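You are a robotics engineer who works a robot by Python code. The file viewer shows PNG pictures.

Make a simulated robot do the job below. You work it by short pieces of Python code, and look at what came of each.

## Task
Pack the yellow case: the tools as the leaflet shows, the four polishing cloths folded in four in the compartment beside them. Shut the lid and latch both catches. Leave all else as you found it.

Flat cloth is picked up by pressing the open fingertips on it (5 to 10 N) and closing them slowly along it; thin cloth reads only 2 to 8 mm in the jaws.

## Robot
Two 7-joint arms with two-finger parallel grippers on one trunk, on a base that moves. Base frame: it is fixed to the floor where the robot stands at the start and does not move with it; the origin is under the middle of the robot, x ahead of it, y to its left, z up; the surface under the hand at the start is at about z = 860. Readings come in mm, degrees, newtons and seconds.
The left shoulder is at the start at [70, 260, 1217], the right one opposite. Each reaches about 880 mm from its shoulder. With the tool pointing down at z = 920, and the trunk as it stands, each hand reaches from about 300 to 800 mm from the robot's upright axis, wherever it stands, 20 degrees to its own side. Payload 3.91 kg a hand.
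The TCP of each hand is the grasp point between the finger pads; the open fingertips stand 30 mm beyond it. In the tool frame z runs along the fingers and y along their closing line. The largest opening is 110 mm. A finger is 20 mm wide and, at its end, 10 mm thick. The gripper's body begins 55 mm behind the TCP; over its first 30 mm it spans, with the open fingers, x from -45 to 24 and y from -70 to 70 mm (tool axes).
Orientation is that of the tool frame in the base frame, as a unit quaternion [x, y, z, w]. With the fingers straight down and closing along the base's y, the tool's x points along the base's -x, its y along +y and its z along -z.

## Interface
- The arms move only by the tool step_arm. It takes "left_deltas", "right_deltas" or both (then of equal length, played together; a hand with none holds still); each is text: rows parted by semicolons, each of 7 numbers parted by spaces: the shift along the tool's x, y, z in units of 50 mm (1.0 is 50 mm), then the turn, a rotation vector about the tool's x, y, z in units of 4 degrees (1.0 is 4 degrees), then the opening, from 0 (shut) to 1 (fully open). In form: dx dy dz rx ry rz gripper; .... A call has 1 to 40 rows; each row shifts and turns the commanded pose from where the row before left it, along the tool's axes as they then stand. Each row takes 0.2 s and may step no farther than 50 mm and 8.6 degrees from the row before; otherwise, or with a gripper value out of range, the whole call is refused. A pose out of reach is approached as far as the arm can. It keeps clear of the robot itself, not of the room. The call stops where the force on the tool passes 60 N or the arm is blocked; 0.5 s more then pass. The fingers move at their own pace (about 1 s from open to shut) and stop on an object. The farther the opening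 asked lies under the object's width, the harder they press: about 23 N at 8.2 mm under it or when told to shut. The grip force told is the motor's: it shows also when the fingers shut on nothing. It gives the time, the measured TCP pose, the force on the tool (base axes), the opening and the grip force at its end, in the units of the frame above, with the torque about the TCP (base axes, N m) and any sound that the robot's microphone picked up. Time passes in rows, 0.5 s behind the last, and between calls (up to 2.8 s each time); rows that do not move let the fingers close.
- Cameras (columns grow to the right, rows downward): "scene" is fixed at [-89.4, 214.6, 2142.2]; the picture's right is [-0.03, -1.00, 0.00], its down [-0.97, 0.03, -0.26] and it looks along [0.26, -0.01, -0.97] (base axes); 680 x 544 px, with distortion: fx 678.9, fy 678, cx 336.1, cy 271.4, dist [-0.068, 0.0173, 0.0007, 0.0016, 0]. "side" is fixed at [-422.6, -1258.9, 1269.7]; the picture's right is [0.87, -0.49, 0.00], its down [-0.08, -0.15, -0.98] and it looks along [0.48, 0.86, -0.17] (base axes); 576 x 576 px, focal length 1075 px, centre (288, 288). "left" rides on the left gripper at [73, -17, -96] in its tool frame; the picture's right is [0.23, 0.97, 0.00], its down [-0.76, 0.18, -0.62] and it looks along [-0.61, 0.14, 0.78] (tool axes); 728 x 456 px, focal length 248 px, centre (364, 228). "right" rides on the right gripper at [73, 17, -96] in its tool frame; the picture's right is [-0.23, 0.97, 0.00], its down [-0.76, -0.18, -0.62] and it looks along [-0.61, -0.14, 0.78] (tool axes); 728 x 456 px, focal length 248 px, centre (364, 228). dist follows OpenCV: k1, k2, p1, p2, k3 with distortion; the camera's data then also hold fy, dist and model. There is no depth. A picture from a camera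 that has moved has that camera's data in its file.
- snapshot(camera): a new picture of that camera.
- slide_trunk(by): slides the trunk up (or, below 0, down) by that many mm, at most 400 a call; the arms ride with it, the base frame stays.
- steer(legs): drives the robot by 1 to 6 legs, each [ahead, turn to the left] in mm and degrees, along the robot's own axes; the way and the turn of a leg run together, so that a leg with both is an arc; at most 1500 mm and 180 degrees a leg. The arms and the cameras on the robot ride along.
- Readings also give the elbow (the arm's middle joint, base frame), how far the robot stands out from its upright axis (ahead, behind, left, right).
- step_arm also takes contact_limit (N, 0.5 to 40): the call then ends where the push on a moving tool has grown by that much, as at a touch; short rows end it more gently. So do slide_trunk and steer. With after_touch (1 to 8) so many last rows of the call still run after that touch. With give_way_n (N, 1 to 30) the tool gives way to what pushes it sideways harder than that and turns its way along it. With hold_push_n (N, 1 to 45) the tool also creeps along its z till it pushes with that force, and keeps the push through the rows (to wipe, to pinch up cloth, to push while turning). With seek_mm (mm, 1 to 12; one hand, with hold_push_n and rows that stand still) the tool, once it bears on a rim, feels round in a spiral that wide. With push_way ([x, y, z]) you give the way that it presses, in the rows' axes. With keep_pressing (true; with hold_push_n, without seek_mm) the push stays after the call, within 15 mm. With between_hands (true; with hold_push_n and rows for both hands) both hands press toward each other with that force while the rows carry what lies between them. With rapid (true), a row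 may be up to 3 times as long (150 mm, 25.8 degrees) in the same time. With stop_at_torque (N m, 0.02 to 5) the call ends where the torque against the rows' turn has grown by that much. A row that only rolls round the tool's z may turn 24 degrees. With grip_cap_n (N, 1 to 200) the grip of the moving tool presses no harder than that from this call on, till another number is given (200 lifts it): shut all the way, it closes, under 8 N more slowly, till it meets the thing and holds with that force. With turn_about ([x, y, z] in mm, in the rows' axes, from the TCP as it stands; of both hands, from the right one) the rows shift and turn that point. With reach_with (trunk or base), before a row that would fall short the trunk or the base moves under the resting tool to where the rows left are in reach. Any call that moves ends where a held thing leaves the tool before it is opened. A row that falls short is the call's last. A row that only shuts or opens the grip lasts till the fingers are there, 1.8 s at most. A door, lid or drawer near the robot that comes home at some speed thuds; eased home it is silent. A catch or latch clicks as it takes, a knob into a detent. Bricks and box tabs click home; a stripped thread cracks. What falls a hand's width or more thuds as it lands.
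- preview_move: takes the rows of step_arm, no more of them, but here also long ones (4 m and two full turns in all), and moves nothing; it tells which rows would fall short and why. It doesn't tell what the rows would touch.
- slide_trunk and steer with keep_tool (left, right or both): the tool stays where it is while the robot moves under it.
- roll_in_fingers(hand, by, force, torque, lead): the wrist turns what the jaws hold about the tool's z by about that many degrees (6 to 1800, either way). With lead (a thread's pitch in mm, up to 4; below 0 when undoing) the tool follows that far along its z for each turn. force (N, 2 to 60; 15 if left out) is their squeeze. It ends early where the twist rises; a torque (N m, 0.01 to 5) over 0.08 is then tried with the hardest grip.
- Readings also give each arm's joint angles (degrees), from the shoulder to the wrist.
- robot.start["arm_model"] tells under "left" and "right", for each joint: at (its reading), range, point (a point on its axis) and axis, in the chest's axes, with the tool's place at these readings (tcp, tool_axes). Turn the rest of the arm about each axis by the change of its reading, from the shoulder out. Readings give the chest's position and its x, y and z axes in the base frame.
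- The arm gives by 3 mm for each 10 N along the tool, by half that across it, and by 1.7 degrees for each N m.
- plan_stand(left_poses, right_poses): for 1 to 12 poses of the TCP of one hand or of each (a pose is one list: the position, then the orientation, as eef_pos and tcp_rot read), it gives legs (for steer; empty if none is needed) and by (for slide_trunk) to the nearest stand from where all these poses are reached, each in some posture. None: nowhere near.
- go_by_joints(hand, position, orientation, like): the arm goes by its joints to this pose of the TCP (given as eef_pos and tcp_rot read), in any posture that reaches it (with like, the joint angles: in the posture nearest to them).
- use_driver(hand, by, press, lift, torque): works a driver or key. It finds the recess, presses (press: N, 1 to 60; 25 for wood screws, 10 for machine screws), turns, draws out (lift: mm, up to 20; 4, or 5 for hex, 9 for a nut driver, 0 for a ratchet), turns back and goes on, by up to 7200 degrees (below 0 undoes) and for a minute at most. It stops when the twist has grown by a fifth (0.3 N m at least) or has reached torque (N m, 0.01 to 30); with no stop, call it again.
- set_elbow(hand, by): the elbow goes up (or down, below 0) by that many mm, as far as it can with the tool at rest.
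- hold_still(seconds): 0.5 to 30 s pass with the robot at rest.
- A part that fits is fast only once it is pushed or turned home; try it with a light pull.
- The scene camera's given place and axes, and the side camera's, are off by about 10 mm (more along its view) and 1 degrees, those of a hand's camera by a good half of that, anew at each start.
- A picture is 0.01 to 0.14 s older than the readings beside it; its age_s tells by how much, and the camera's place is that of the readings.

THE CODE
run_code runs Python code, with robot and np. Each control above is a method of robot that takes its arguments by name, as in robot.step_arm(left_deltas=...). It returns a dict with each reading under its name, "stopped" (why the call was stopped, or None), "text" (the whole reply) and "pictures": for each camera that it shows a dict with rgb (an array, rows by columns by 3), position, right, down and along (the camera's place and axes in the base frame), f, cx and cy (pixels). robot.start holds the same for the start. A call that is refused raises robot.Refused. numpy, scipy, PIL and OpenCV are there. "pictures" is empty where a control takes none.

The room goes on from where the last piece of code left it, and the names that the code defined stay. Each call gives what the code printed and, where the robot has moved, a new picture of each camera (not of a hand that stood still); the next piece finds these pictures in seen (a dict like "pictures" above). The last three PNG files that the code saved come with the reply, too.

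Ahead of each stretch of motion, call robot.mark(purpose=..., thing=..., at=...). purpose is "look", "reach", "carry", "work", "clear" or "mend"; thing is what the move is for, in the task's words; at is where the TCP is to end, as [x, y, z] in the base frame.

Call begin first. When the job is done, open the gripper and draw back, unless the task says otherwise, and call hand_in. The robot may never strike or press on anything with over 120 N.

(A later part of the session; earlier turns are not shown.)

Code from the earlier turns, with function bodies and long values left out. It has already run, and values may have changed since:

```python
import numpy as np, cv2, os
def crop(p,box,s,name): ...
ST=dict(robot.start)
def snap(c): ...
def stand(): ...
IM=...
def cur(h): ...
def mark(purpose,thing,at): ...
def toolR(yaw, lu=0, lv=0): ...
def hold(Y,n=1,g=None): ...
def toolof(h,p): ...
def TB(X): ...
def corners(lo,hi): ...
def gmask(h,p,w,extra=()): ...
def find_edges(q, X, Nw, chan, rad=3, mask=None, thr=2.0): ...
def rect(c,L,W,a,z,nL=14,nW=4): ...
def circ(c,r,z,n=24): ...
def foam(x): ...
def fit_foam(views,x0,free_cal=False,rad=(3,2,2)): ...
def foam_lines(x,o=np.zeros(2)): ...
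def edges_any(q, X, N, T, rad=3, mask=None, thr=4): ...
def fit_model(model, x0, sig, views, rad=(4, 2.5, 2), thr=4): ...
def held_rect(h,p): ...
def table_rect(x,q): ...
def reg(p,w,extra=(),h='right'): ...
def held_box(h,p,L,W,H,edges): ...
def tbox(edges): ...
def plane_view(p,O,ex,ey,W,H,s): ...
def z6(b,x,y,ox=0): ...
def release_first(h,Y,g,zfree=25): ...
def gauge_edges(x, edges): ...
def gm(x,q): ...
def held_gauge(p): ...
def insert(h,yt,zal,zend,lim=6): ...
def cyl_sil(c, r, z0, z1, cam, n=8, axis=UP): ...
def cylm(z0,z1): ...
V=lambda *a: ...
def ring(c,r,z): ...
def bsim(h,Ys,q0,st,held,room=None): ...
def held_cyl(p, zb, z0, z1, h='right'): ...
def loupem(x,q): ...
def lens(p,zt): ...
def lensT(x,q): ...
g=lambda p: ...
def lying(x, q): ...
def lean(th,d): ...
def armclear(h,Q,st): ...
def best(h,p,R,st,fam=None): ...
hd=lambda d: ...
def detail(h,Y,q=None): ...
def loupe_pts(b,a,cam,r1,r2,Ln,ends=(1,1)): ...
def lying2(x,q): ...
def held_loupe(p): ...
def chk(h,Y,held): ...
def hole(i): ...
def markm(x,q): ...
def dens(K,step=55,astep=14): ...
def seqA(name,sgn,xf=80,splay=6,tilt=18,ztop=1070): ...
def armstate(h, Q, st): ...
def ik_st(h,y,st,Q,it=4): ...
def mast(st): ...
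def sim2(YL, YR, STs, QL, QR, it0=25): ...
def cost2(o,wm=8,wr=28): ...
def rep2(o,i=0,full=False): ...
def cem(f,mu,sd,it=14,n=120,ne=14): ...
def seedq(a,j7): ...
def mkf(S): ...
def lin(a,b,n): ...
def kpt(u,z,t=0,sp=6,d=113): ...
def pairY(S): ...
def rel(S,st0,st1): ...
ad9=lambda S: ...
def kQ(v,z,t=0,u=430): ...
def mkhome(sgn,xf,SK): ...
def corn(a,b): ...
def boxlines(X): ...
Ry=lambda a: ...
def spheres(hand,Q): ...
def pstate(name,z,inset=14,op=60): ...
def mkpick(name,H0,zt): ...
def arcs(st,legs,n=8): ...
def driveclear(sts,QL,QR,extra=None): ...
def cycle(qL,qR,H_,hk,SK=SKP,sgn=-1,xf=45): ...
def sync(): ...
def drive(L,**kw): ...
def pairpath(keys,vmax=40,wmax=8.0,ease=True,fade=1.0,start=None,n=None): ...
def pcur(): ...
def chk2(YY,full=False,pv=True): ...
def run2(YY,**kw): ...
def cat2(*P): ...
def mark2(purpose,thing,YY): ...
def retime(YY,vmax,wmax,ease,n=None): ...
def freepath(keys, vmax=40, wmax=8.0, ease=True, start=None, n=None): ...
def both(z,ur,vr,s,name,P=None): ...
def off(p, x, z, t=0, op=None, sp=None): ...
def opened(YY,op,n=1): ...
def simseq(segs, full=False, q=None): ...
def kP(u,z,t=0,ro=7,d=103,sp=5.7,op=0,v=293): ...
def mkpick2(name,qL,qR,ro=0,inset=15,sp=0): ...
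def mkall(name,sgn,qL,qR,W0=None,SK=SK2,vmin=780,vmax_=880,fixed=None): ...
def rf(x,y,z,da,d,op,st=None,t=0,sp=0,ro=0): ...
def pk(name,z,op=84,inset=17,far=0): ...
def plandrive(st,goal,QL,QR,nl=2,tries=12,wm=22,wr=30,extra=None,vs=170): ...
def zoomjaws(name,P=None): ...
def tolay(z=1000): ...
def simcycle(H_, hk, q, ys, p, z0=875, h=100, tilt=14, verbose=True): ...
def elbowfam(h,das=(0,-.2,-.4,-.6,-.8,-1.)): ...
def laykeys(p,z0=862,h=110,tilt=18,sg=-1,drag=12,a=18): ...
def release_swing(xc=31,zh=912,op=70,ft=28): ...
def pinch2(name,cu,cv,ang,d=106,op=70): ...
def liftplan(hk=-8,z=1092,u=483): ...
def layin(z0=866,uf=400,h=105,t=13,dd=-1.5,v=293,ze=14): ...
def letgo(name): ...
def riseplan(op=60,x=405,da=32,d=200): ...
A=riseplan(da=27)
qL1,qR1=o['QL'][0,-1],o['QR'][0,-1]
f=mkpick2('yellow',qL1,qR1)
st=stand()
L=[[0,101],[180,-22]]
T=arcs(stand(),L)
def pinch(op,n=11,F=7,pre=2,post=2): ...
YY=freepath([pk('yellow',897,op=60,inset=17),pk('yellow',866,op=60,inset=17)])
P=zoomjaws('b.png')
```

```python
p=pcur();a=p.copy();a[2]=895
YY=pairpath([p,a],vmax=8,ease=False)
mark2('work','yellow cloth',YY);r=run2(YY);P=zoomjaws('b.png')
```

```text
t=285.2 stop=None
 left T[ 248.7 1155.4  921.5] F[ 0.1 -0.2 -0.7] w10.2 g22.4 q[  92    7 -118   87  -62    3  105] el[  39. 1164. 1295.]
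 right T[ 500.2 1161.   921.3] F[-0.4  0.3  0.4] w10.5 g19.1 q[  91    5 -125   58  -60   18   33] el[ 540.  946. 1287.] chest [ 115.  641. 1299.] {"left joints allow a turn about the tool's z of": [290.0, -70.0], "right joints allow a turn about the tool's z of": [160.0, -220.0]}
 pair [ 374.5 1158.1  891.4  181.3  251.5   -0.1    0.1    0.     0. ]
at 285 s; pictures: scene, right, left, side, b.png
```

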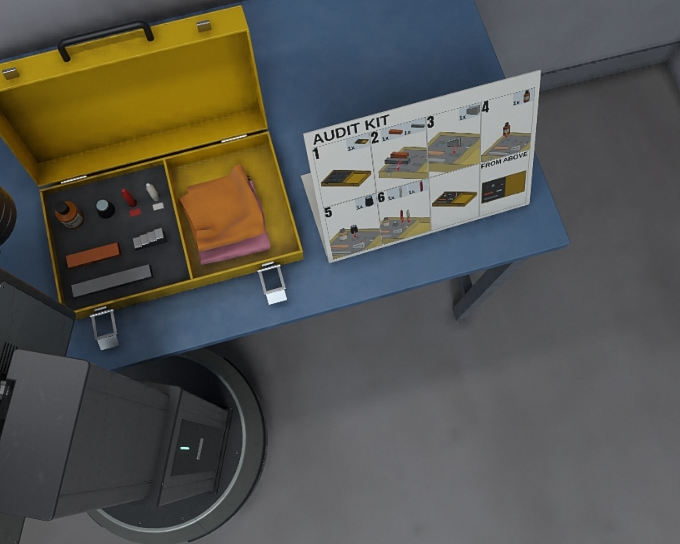

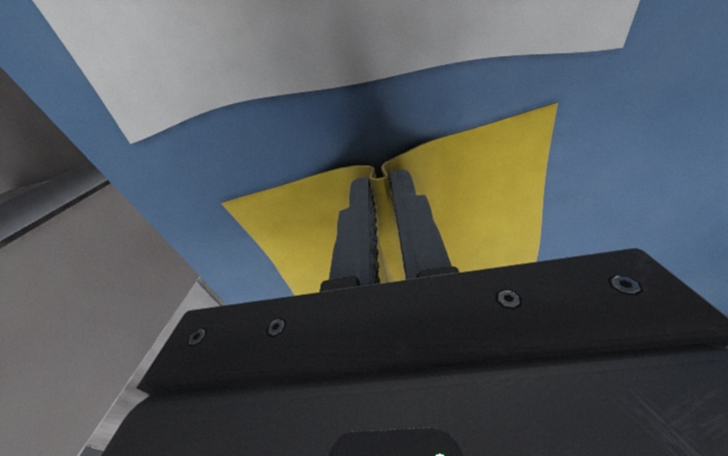

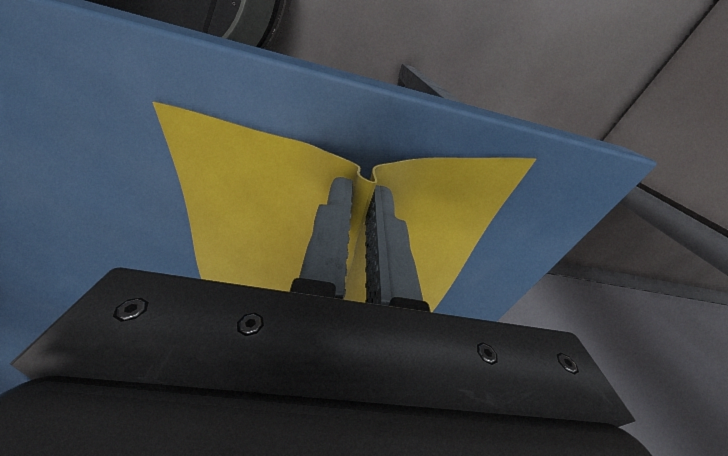

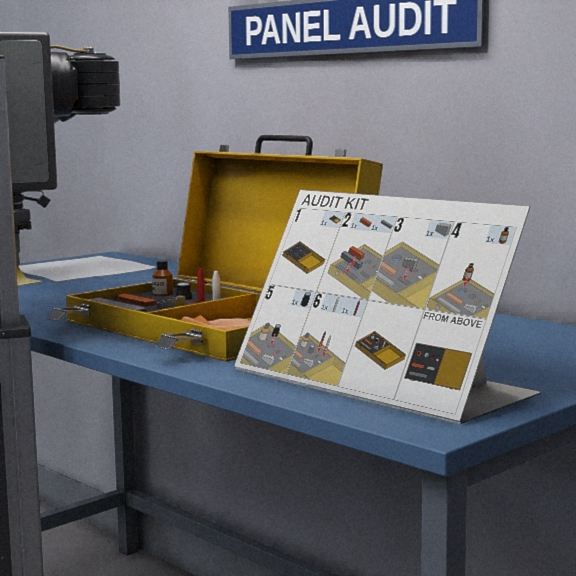

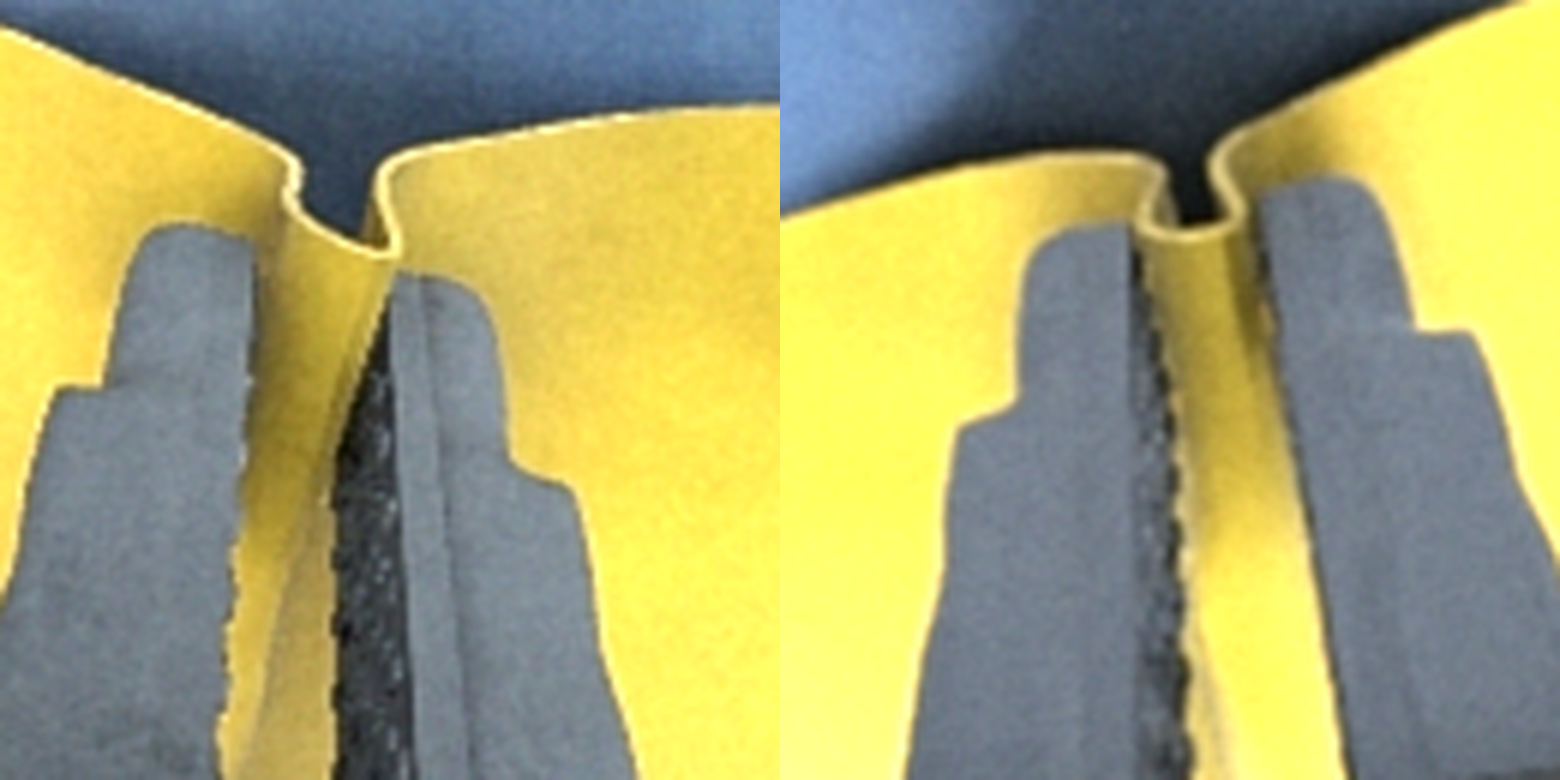

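```python
H0=np.array([77,465,50,1300.])
def tolay(z=1010,v=945):
    p=pcur();tg=rel(np.array([388,v,z,177.6,p[4]-1,0,0,0,0]),H0,np.array(stand()));a=p.copy();a[2]=975;a[:2]+=0.2*(tg[:2]-p[:2]);a[3]+=0.15*(tg[3]-p[3])
    return pairpath([p,a,tg],vmax=28)
A=tolay();o=chk2(A)
L=[[-180,22],[0,-38.4]];T=arcs(stand(),L);print(T[-1].round(1),[x.min().round() for x in driveclear(T,o['QL'][0,-1],o['QR'][0,-1])])
mark2('carry','yellow cloth',A);r=run2(A)
if min(ST['left_grip_width'],ST['right_grip_width'])>1.5:
    mark('carry','yellow cloth',[515,940,1040]);r=drive(L);print(pcur().round(1))
```

```text
8 rows
  L margin 13 (j5 @8) room 103 (table @0) body 38 maxdq 4 [  92.    7. -118.   87.  -62.    3.  105.] [ 105.   23. -112.  109.  -71.    7.  122.]
  R margin 10 (j2 @8) room 102 (table @0) body 2 maxdq 6 [  91.    5. -125.   58.  -60.   18.   33.] [ 101.  -13. -129.   44.  -66.   36.   23.]
  arms 110 @8 mast 25
every row is in reach
[  75.6  466.1   50.  1299.4] [np.float64(141.0), np.float64(141.0), np.float64(25.0)]
t=287.4 stop=None
 left T[ 156.5 1158.4 1039.2] F[ 0.2 -0.3 -0.4] w10.2 g22.6 q[ 104   23 -111  109  -71    8  122] el[ -68. 1179. 1377.]
 right T[ 398.9 1219.6 1039.8] F[-0.2  0.1  0.5] w10.2 g19.6 q[ 100  -12 -127   44  -68   34   23] el[ 430.  974. 1348.] chest [ 115.  641. 1300.] {"left joints allow a turn about the tool's z of": [300.0, -50.0], "right joints allow a turn about the tool's z of": [160.0, -210.0]}
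 pair [ 277.7 1189.1 1009.5  194.3  250.1    0.1   -0.1    0.     0. ]
t=291.2 stop=None
 left T[ 264.7  949.1 1039.7] F[ 0.  -0.4 -0.6] w10.2 g22.4 q[ 105   23 -113  109  -70    8  122] el[  57. 1032. 1382.]
 right T[ 514.6  937.5 1039.5] F[-0.2 -0.   0.5] w10.5 g19.3 q[ 100  -12 -127   44  -68   34   23] el[ 475.  694. 1347.] chest [  76.  465. 1300.] 
stand [  76.1  464.9   49.7 1299.8]
[ 389.5  943.4 1009.6  177.4  250.3    0.3   -0.1    0.    -0.2]
at 291 s; pictures: scene, right, left, side
```

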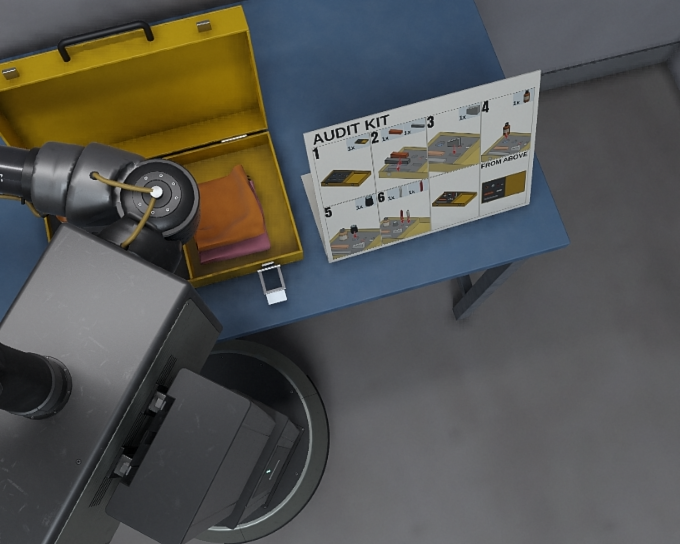

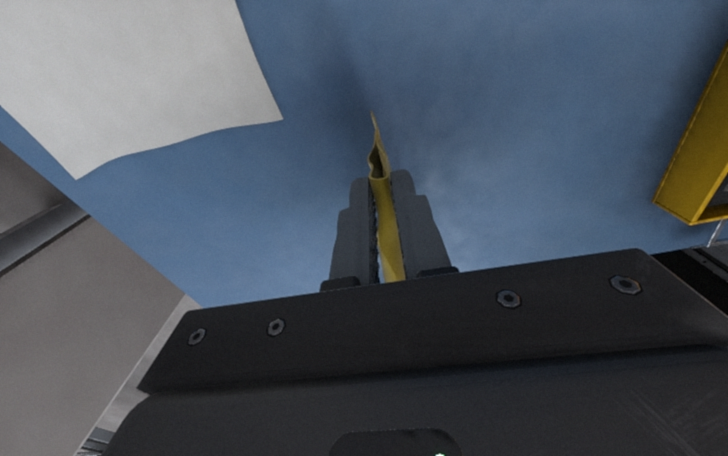

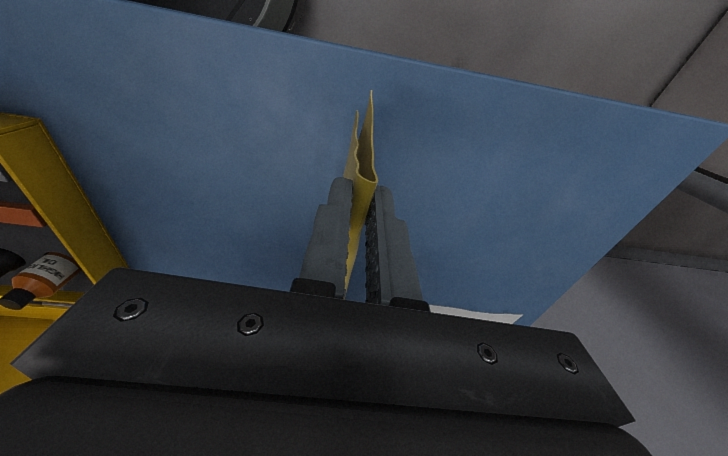

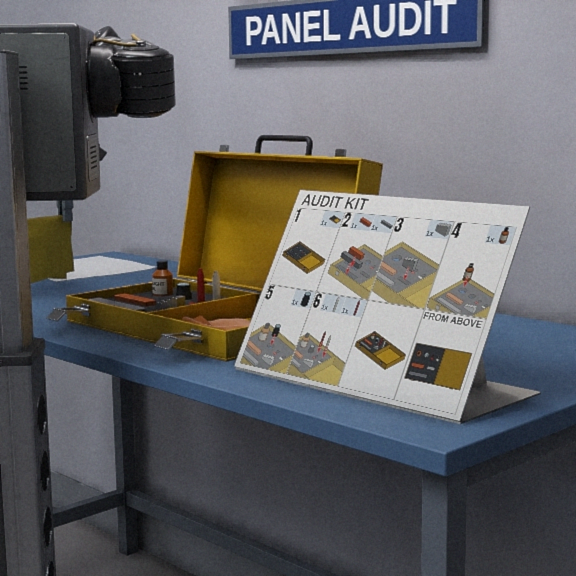

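```python
def laykeys(p,z0=862,h=110,tilt=18,sg=-1,drag=10,a=16,ze=16):
    L=a+h+drag-(ze-12)*0.5
    return [p,off(p,sg*(a+2),z0+h-3,-sg*3),off(p,sg*(a+0.45*h+drag*.6),z0+0.58*h,-sg*tilt*.6),off(p,sg*(L-22),z0+ze+15,-sg*tilt*.95),off(p,sg*L,z0+ze,-sg*tilt)],L
p=pcur();K,Lx=laykeys(p,h=120,tilt=14);A=pairpath(K,vmax=22);o=chk2(A);print(o['drR'].round())
fam=elbowfam('right',(0,-.3,-.6))
```

```text
11 rows
  L margin 8 (j5 @11) room 75 (table @11) body 16 maxdq 5 [ 105.   23. -113.  109.  -70.    8.  122.] [  89.   -5. -121.  118.  -76.  -20.  162.]
  R margin 11 (j2 @0) room 29 (lidtop @11) body 3 maxdq 8 [ 100.  -12. -127.   44.  -68.   35.   23.] [  89.   20. -118.  100.  -51.  -15.   40.]
  arms 110 @0 mast 99
every row is in reach
[[189. 178. 157. 138. 123. 111.  96.  80.  65.  50.  35.  29.]]
0 [ 100.  -12. -127.   44.  -68.   35.   23.] [ True] [ 475.  693. 1347.]
-0.3 [ 102.  -12. -131.   47.  -63.   37.   27.] [ True] [ 475.  692. 1356.]
-0.6 [ 104.  -12. -135.   50.  -57.   40.   32.] [ True] [ 475.  690. 1365.]
at 293 s; pictures: scene, side
```

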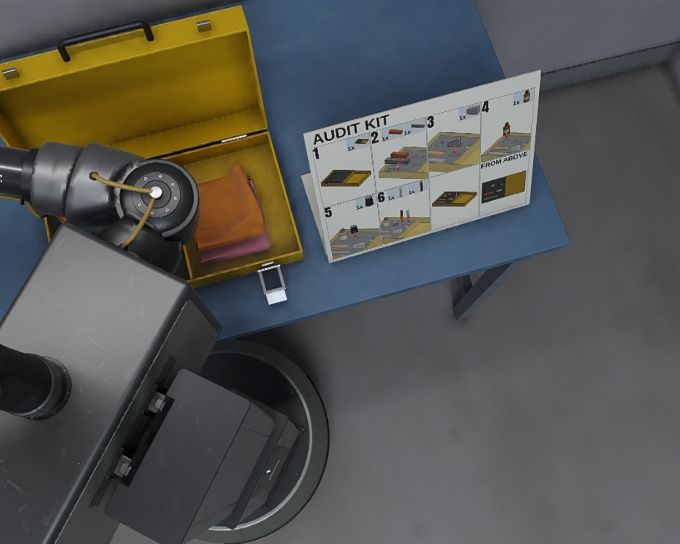

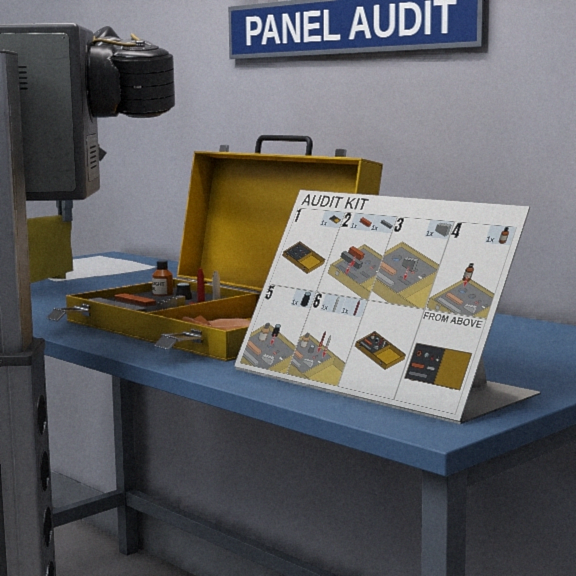

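```python
mark2('work','yellow cloth',A);r=run2(A)
YY=release_swing(xc=46,op=72,ft=18);o=chk2(YY,pv=False)
if o['drR'].min()>18:
    mark2('reach','yellow cloth',YY);r=run2(YY)
    P={h:snap(h) for h in('left','right')};both(864,(200,580),(700,980),2.4,'a.png',P)
```

```text
t=296.7 stop=None
 left T[258.3 798.5 907.4] F[ 0.1 -0.  -0.1] w9.9 g21.9 q[  91   -6 -124  118  -73  -19  162] el[ 213.  931. 1287.]
 right T[507.6 785.9 906.8] F[-0.5  0.2  0.4] w10.5 g19.8 q[  89   20 -119  100  -51  -15   40] el[ 634.  562. 1280.] chest [  76.  466. 1300.] {"left joints allow a turn about the tool's z of": [340.0, -10.0], "right joints allow a turn about the tool's z of": [140.0, -220.0]}
 pair [383.2 799.4 878.  177.1 249.8  13.8  -0.1   0.   -0.2]
15 rows
  L margin 9 (j7 @2) room 75 (table @1) body 15 maxdq 13 [  91.   -6. -124.  118.  -73.  -19.  162.] [  98.    0. -127.   81.  -52.   17.   31.]
  R margin 13 (j5 @15) room 29 (lidtop @1) body 34 maxdq 10 [  89.   20. -119.  100.  -51.  -15.   40.] [  88.    5. -108.  104.  -71.  -11.  151.]
  arms 27 @15 mast 99
t=300.4 stop=None
 left T[387.9 901.8 942.4] F[-0.1 -0.6 -0.2] w70.8 g0.0 q[  98    0 -127   82  -52   17   31] el[ 187.  957. 1333.]
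 right T[382.7 787.2 942.4] F[-0.3  0.2  0.4] w70.5 g0.0 q[  88    5 -108  104  -71  -11  151] el[ 565.  639. 1279.] chest [  76.  466. 1298.] {"left joints allow a turn about the tool's z of": [210.0, -150.0], "right joints allow a turn about the tool's z of": [20.0, -330.0]}
 pair [385.3 844.8 912.5  87.5 109.6   0.    4.9  72.   -0.4]
at 300 s; pictures: scene, right, left, side, a.png
```

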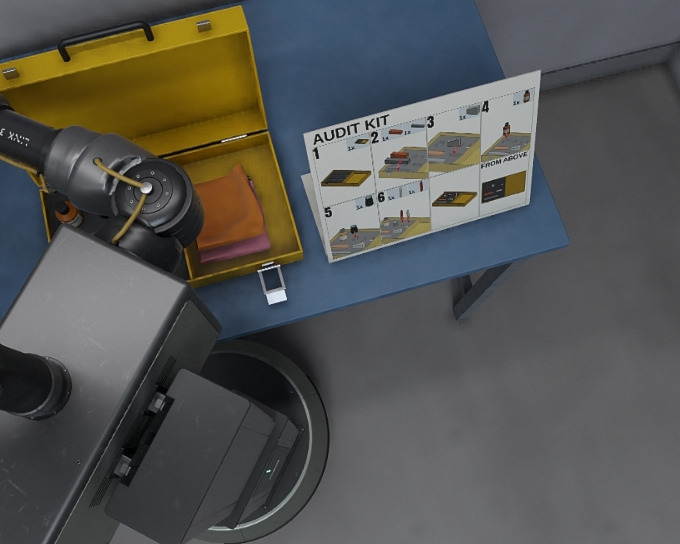

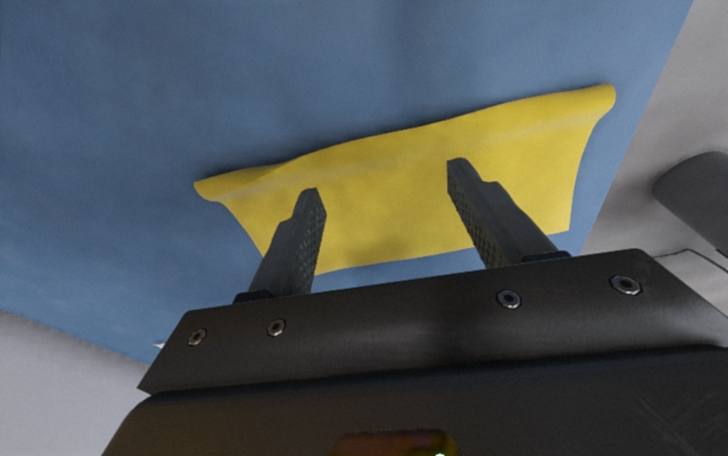

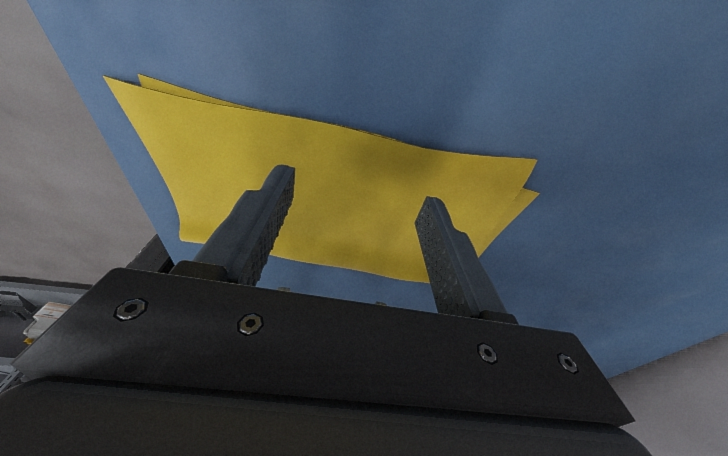

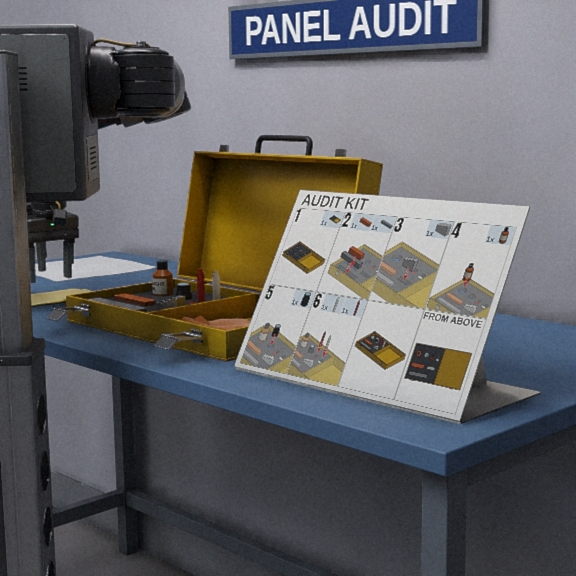

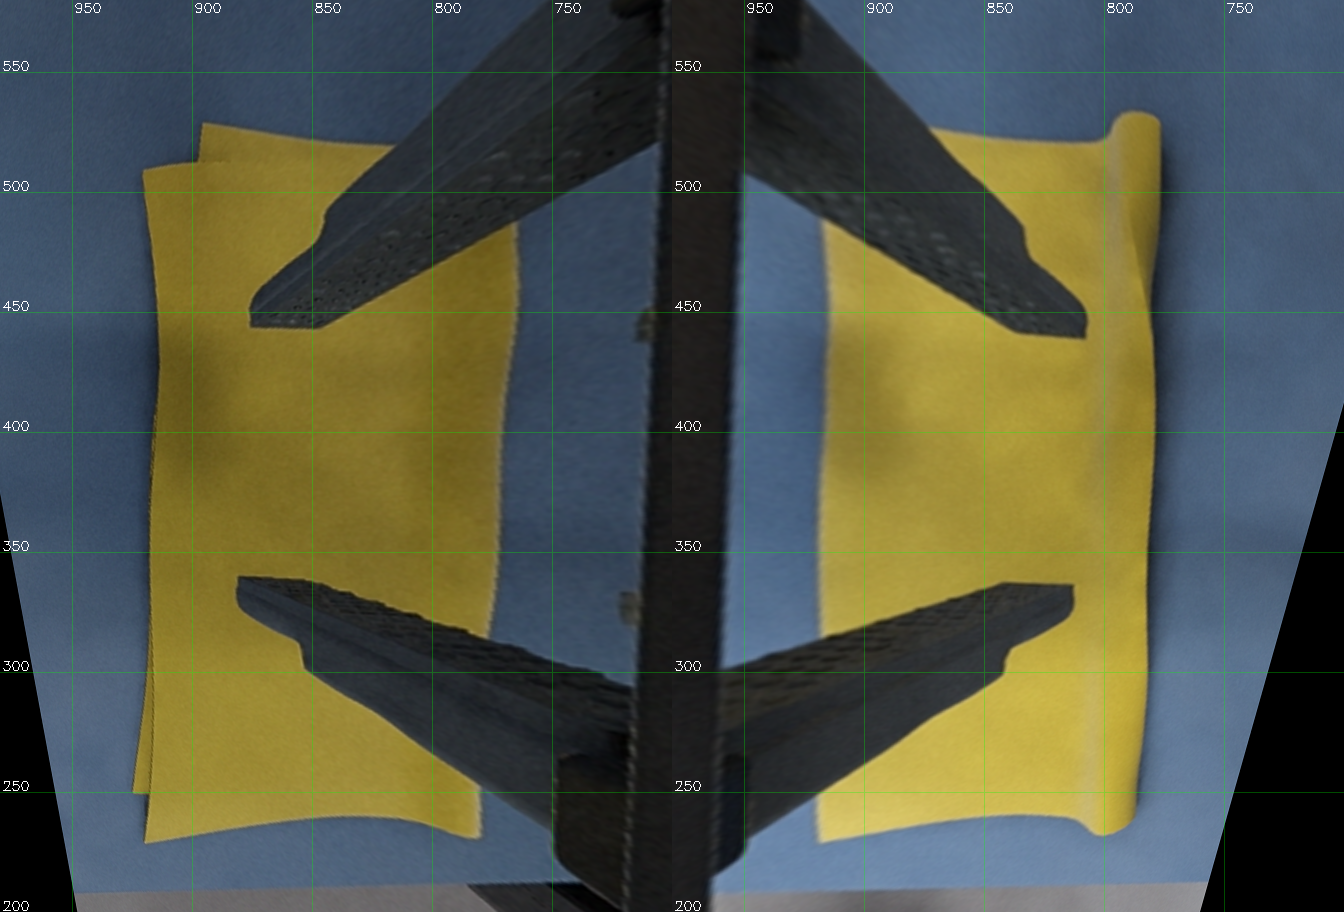

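```python
pinch2('yellow cloth',379.5,845,88.5,d=105,op=72)
```

```text
t=302.0 stop=None
 left T[381.7 898.4 898. ] F[ 0.3 -0.3 -0.1] w70.8 g0.0 q[  87    2 -117   78  -62    5   26] el[ 180.  965. 1270.]
 right T[378.1 790.7 898.1] F[-0.5  0.1  0.6] w70.5 g0.1 q[  83    3 -110   97  -68  -12  145] el[ 554.  644. 1246.] chest [  76.  465. 1301.] {"left joints allow a turn about the tool's z of": [20.0, -150.0], "right joints allow a turn about the tool's z of": [20.0, -330.0]}
 pair [379.9 845.  868.1  88.1 104.9  -0.1   2.7  72.   -0.9]
t=305.7 stop=None
 left T[381.7 897.4 893. ] F[ 0.6 -2.4  6.6] w8.7 g16.0 q[  87    2 -117   78  -61    4   26] el[ 179.  965. 1265.]
 right T[377.6 791.1 893. ] F[-0.3  2.2  8. ] w8.1 g16.5 q[  82    3 -110   97  -68  -13  144] el[ 554.  643. 1241.] chest [  75.  465. 1301.] {"left joints allow a turn about the tool's z of": [10.0, -160.0], "right joints allow a turn about the tool's z of": [20.0, -330.0]}
 pair [379.8 844.8 863.   87.5 103.4   0.1   2.8   0.   -1. ]
at 306 s; pictures: scene, right, left, side, b.png, a.png
```

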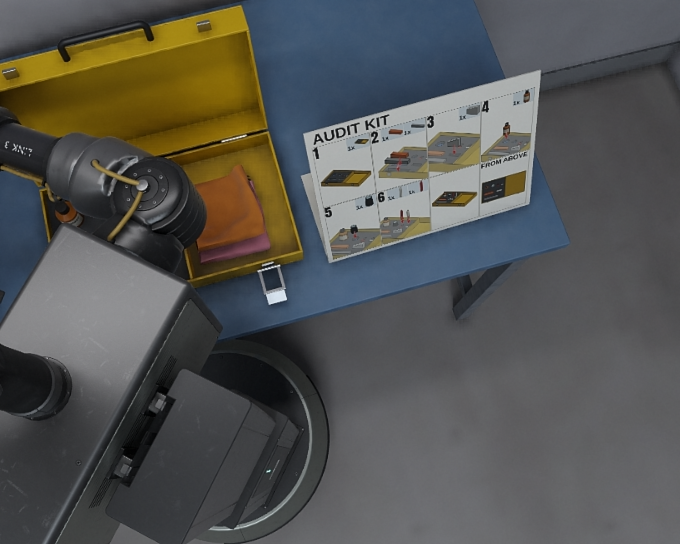

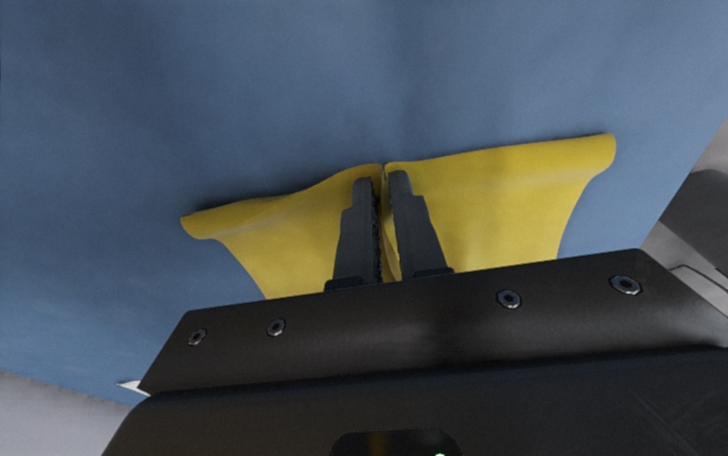

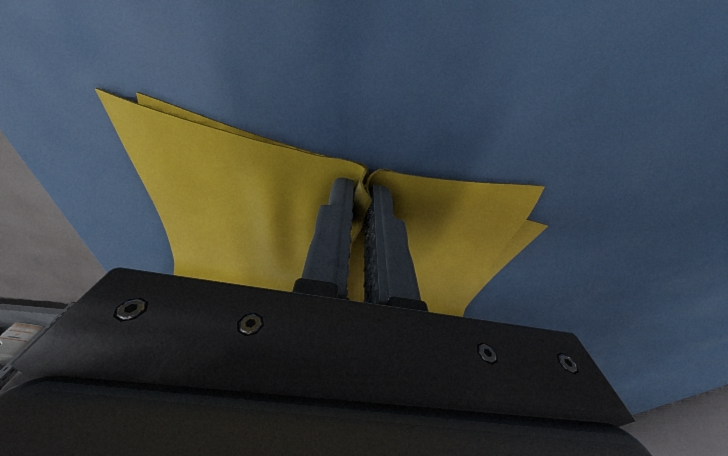

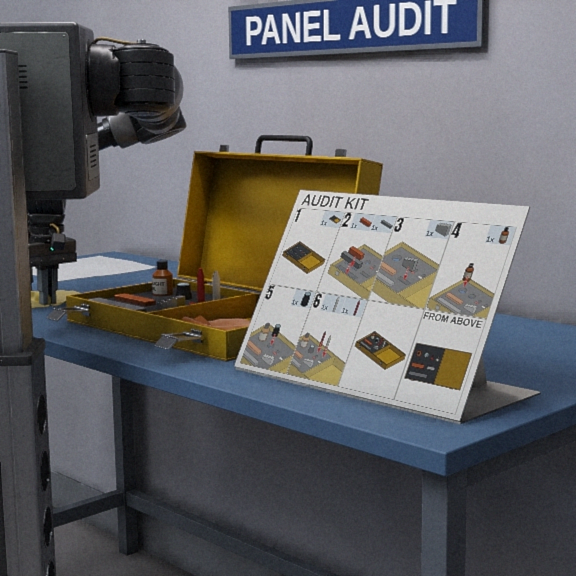

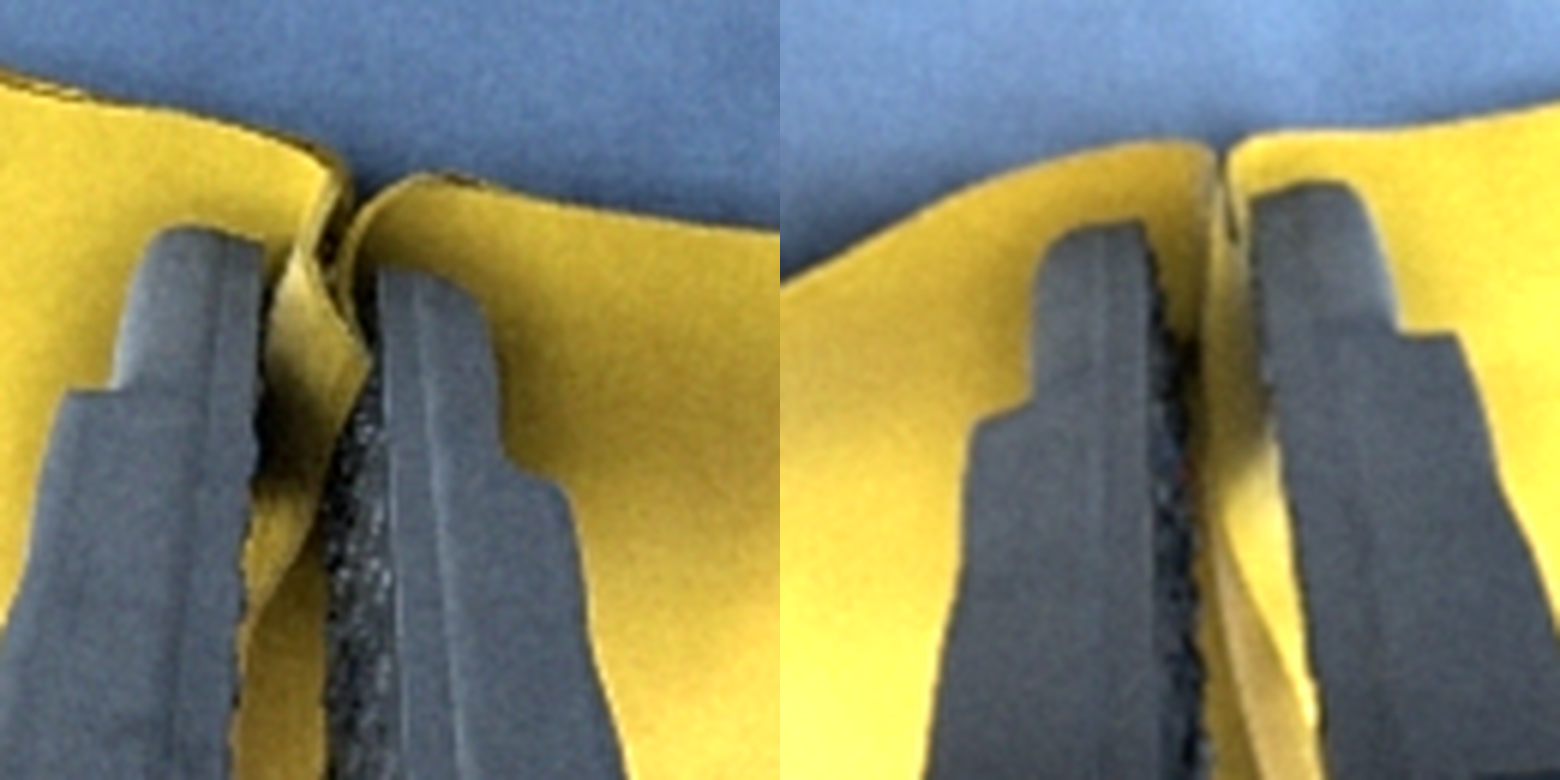

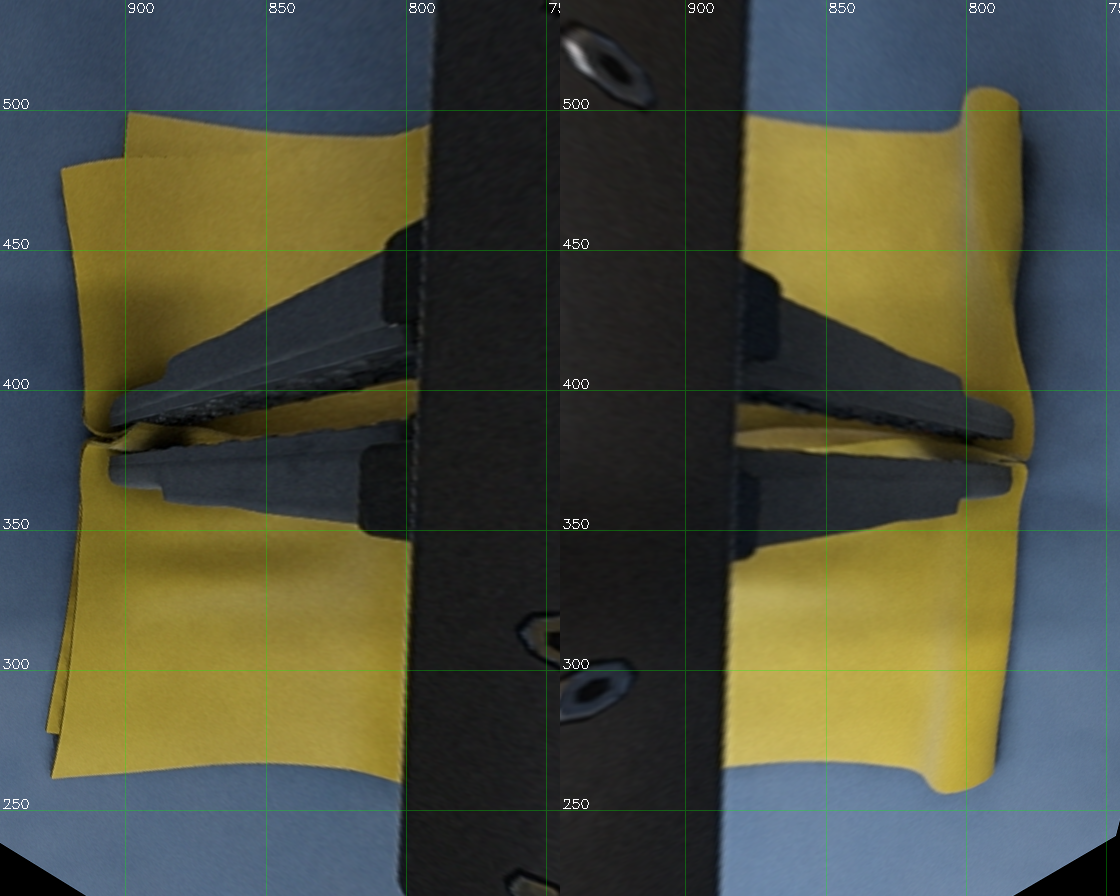

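```python
A,H_,K_=liftplan(-11,z=1100);T=arcs(H_,[[0,K_[2]-H_[2]]],8);o,ys=simseq([(A,H_),('drive',T)])
mark2('carry','yellow cloth',A);r=run2(A)
```

```text
L margin 6 (j5 @18) room 70 (lidtop @22) body 28 maxdq 11 [  87.    2. -117.   78.  -61.    4.   26.] [104.   3. -88. 110. -78.   8. 122.]
  R margin 4 (j5 @16) room 39 (lidtop @21) body 30 maxdq 8 [  82.    3. -110.   97.  -68.  -13.  144.] [ 111.   21. -100.  119.  -80.   16.   85.]
  arms 9 @3 mast 100
t=309.6 stop=None
 left T[ 375.   764.8 1126.4] F[-0.  -0.5 -0.6] w4.2 g6.3 q[110   3 -97 111 -68  11 123] el[ 164.  952. 1427.]
 right T[ 469.3  713.7 1128. ] F[-0.1  0.3  0.2] w3.3 g22.7 q[ 120   19 -112  120  -68   19   86] el[ 602.  537. 1472.] chest [  76.  466. 1300.] {"left joints allow a turn about the tool's z of": [180.0, -50.0], "right joints allow a turn about the tool's z of": [80.0, -260.0]}
 pair [ 424.9  737.7 1097.5  151.5  102.7   -0.1    4.4    0.     6.1]
at 310 s; pictures: scene, right, left, side
```

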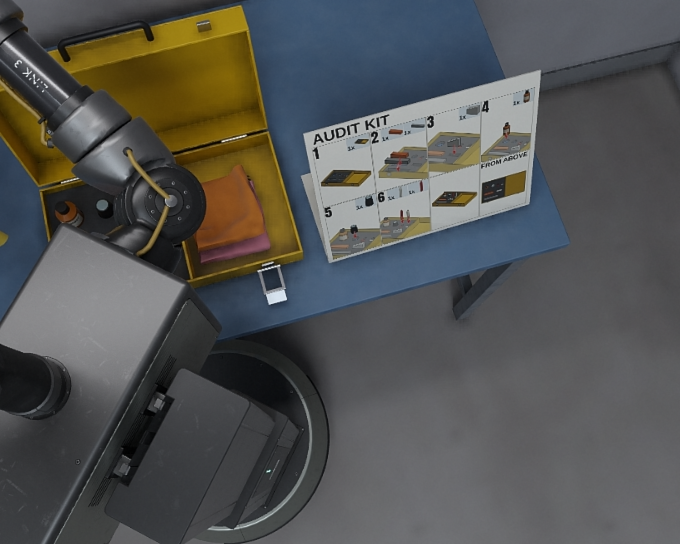

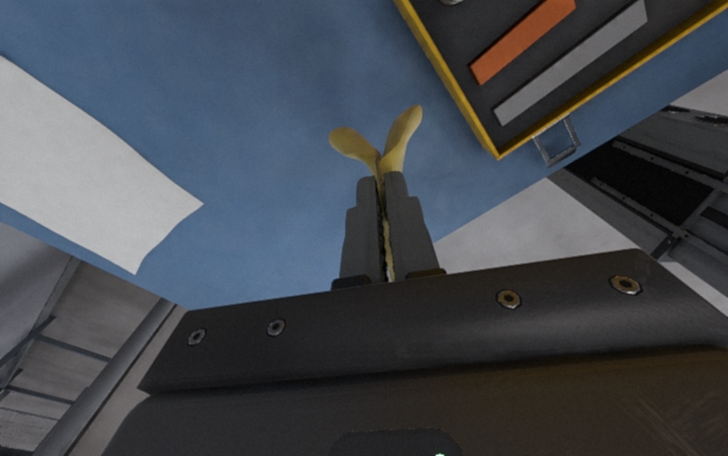

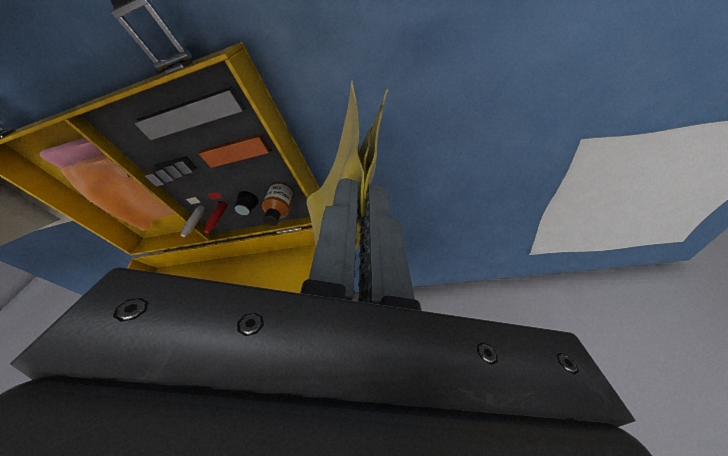

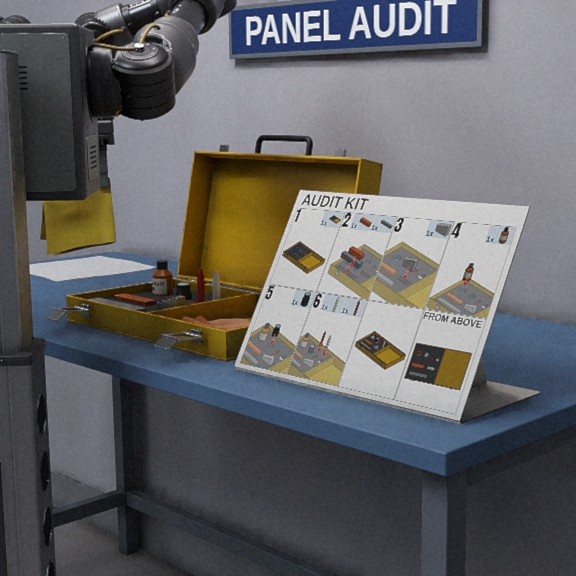

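```python
mark('carry','yellow cloth',[483,238,1128]);r=drive([[0,-10.5-stand()[2]]]);print(pcur().round(1))
P={h:snap(h) for h in('left','right','scene','side')};both(888,(330,590),(170,390),3.4,'a.png',P);crop(P['scene'],(140,110,310,290),6,'b.png');crop(g(P['side']),(180,170,300,350),6,'c.png')
```

```text
t=312.9 stop=None
 left T[ 482.7  349.6 1126.1] F[-0.3 -0.1 -0.5] w4.2 g5.7 q[110   3 -97 111 -68  11 123] el[ 543.  624. 1426.]
 right T[ 483.5  240.8 1127.6] F[-0.1  0.4  0.3] w3.3 g22.8 q[ 120   19 -112  120  -68   19   86] el[ 394.   38. 1471.] chest [  76.  465. 1300.] 
stand [  75.6  464.6  -11.2 1299.6]
[ 483.1  292.  1097.1   90.3  104.1   -0.1    4.6    0.     6.1]
at 313 s; pictures: scene, right, left, side, a.png, b.png, c.png
```

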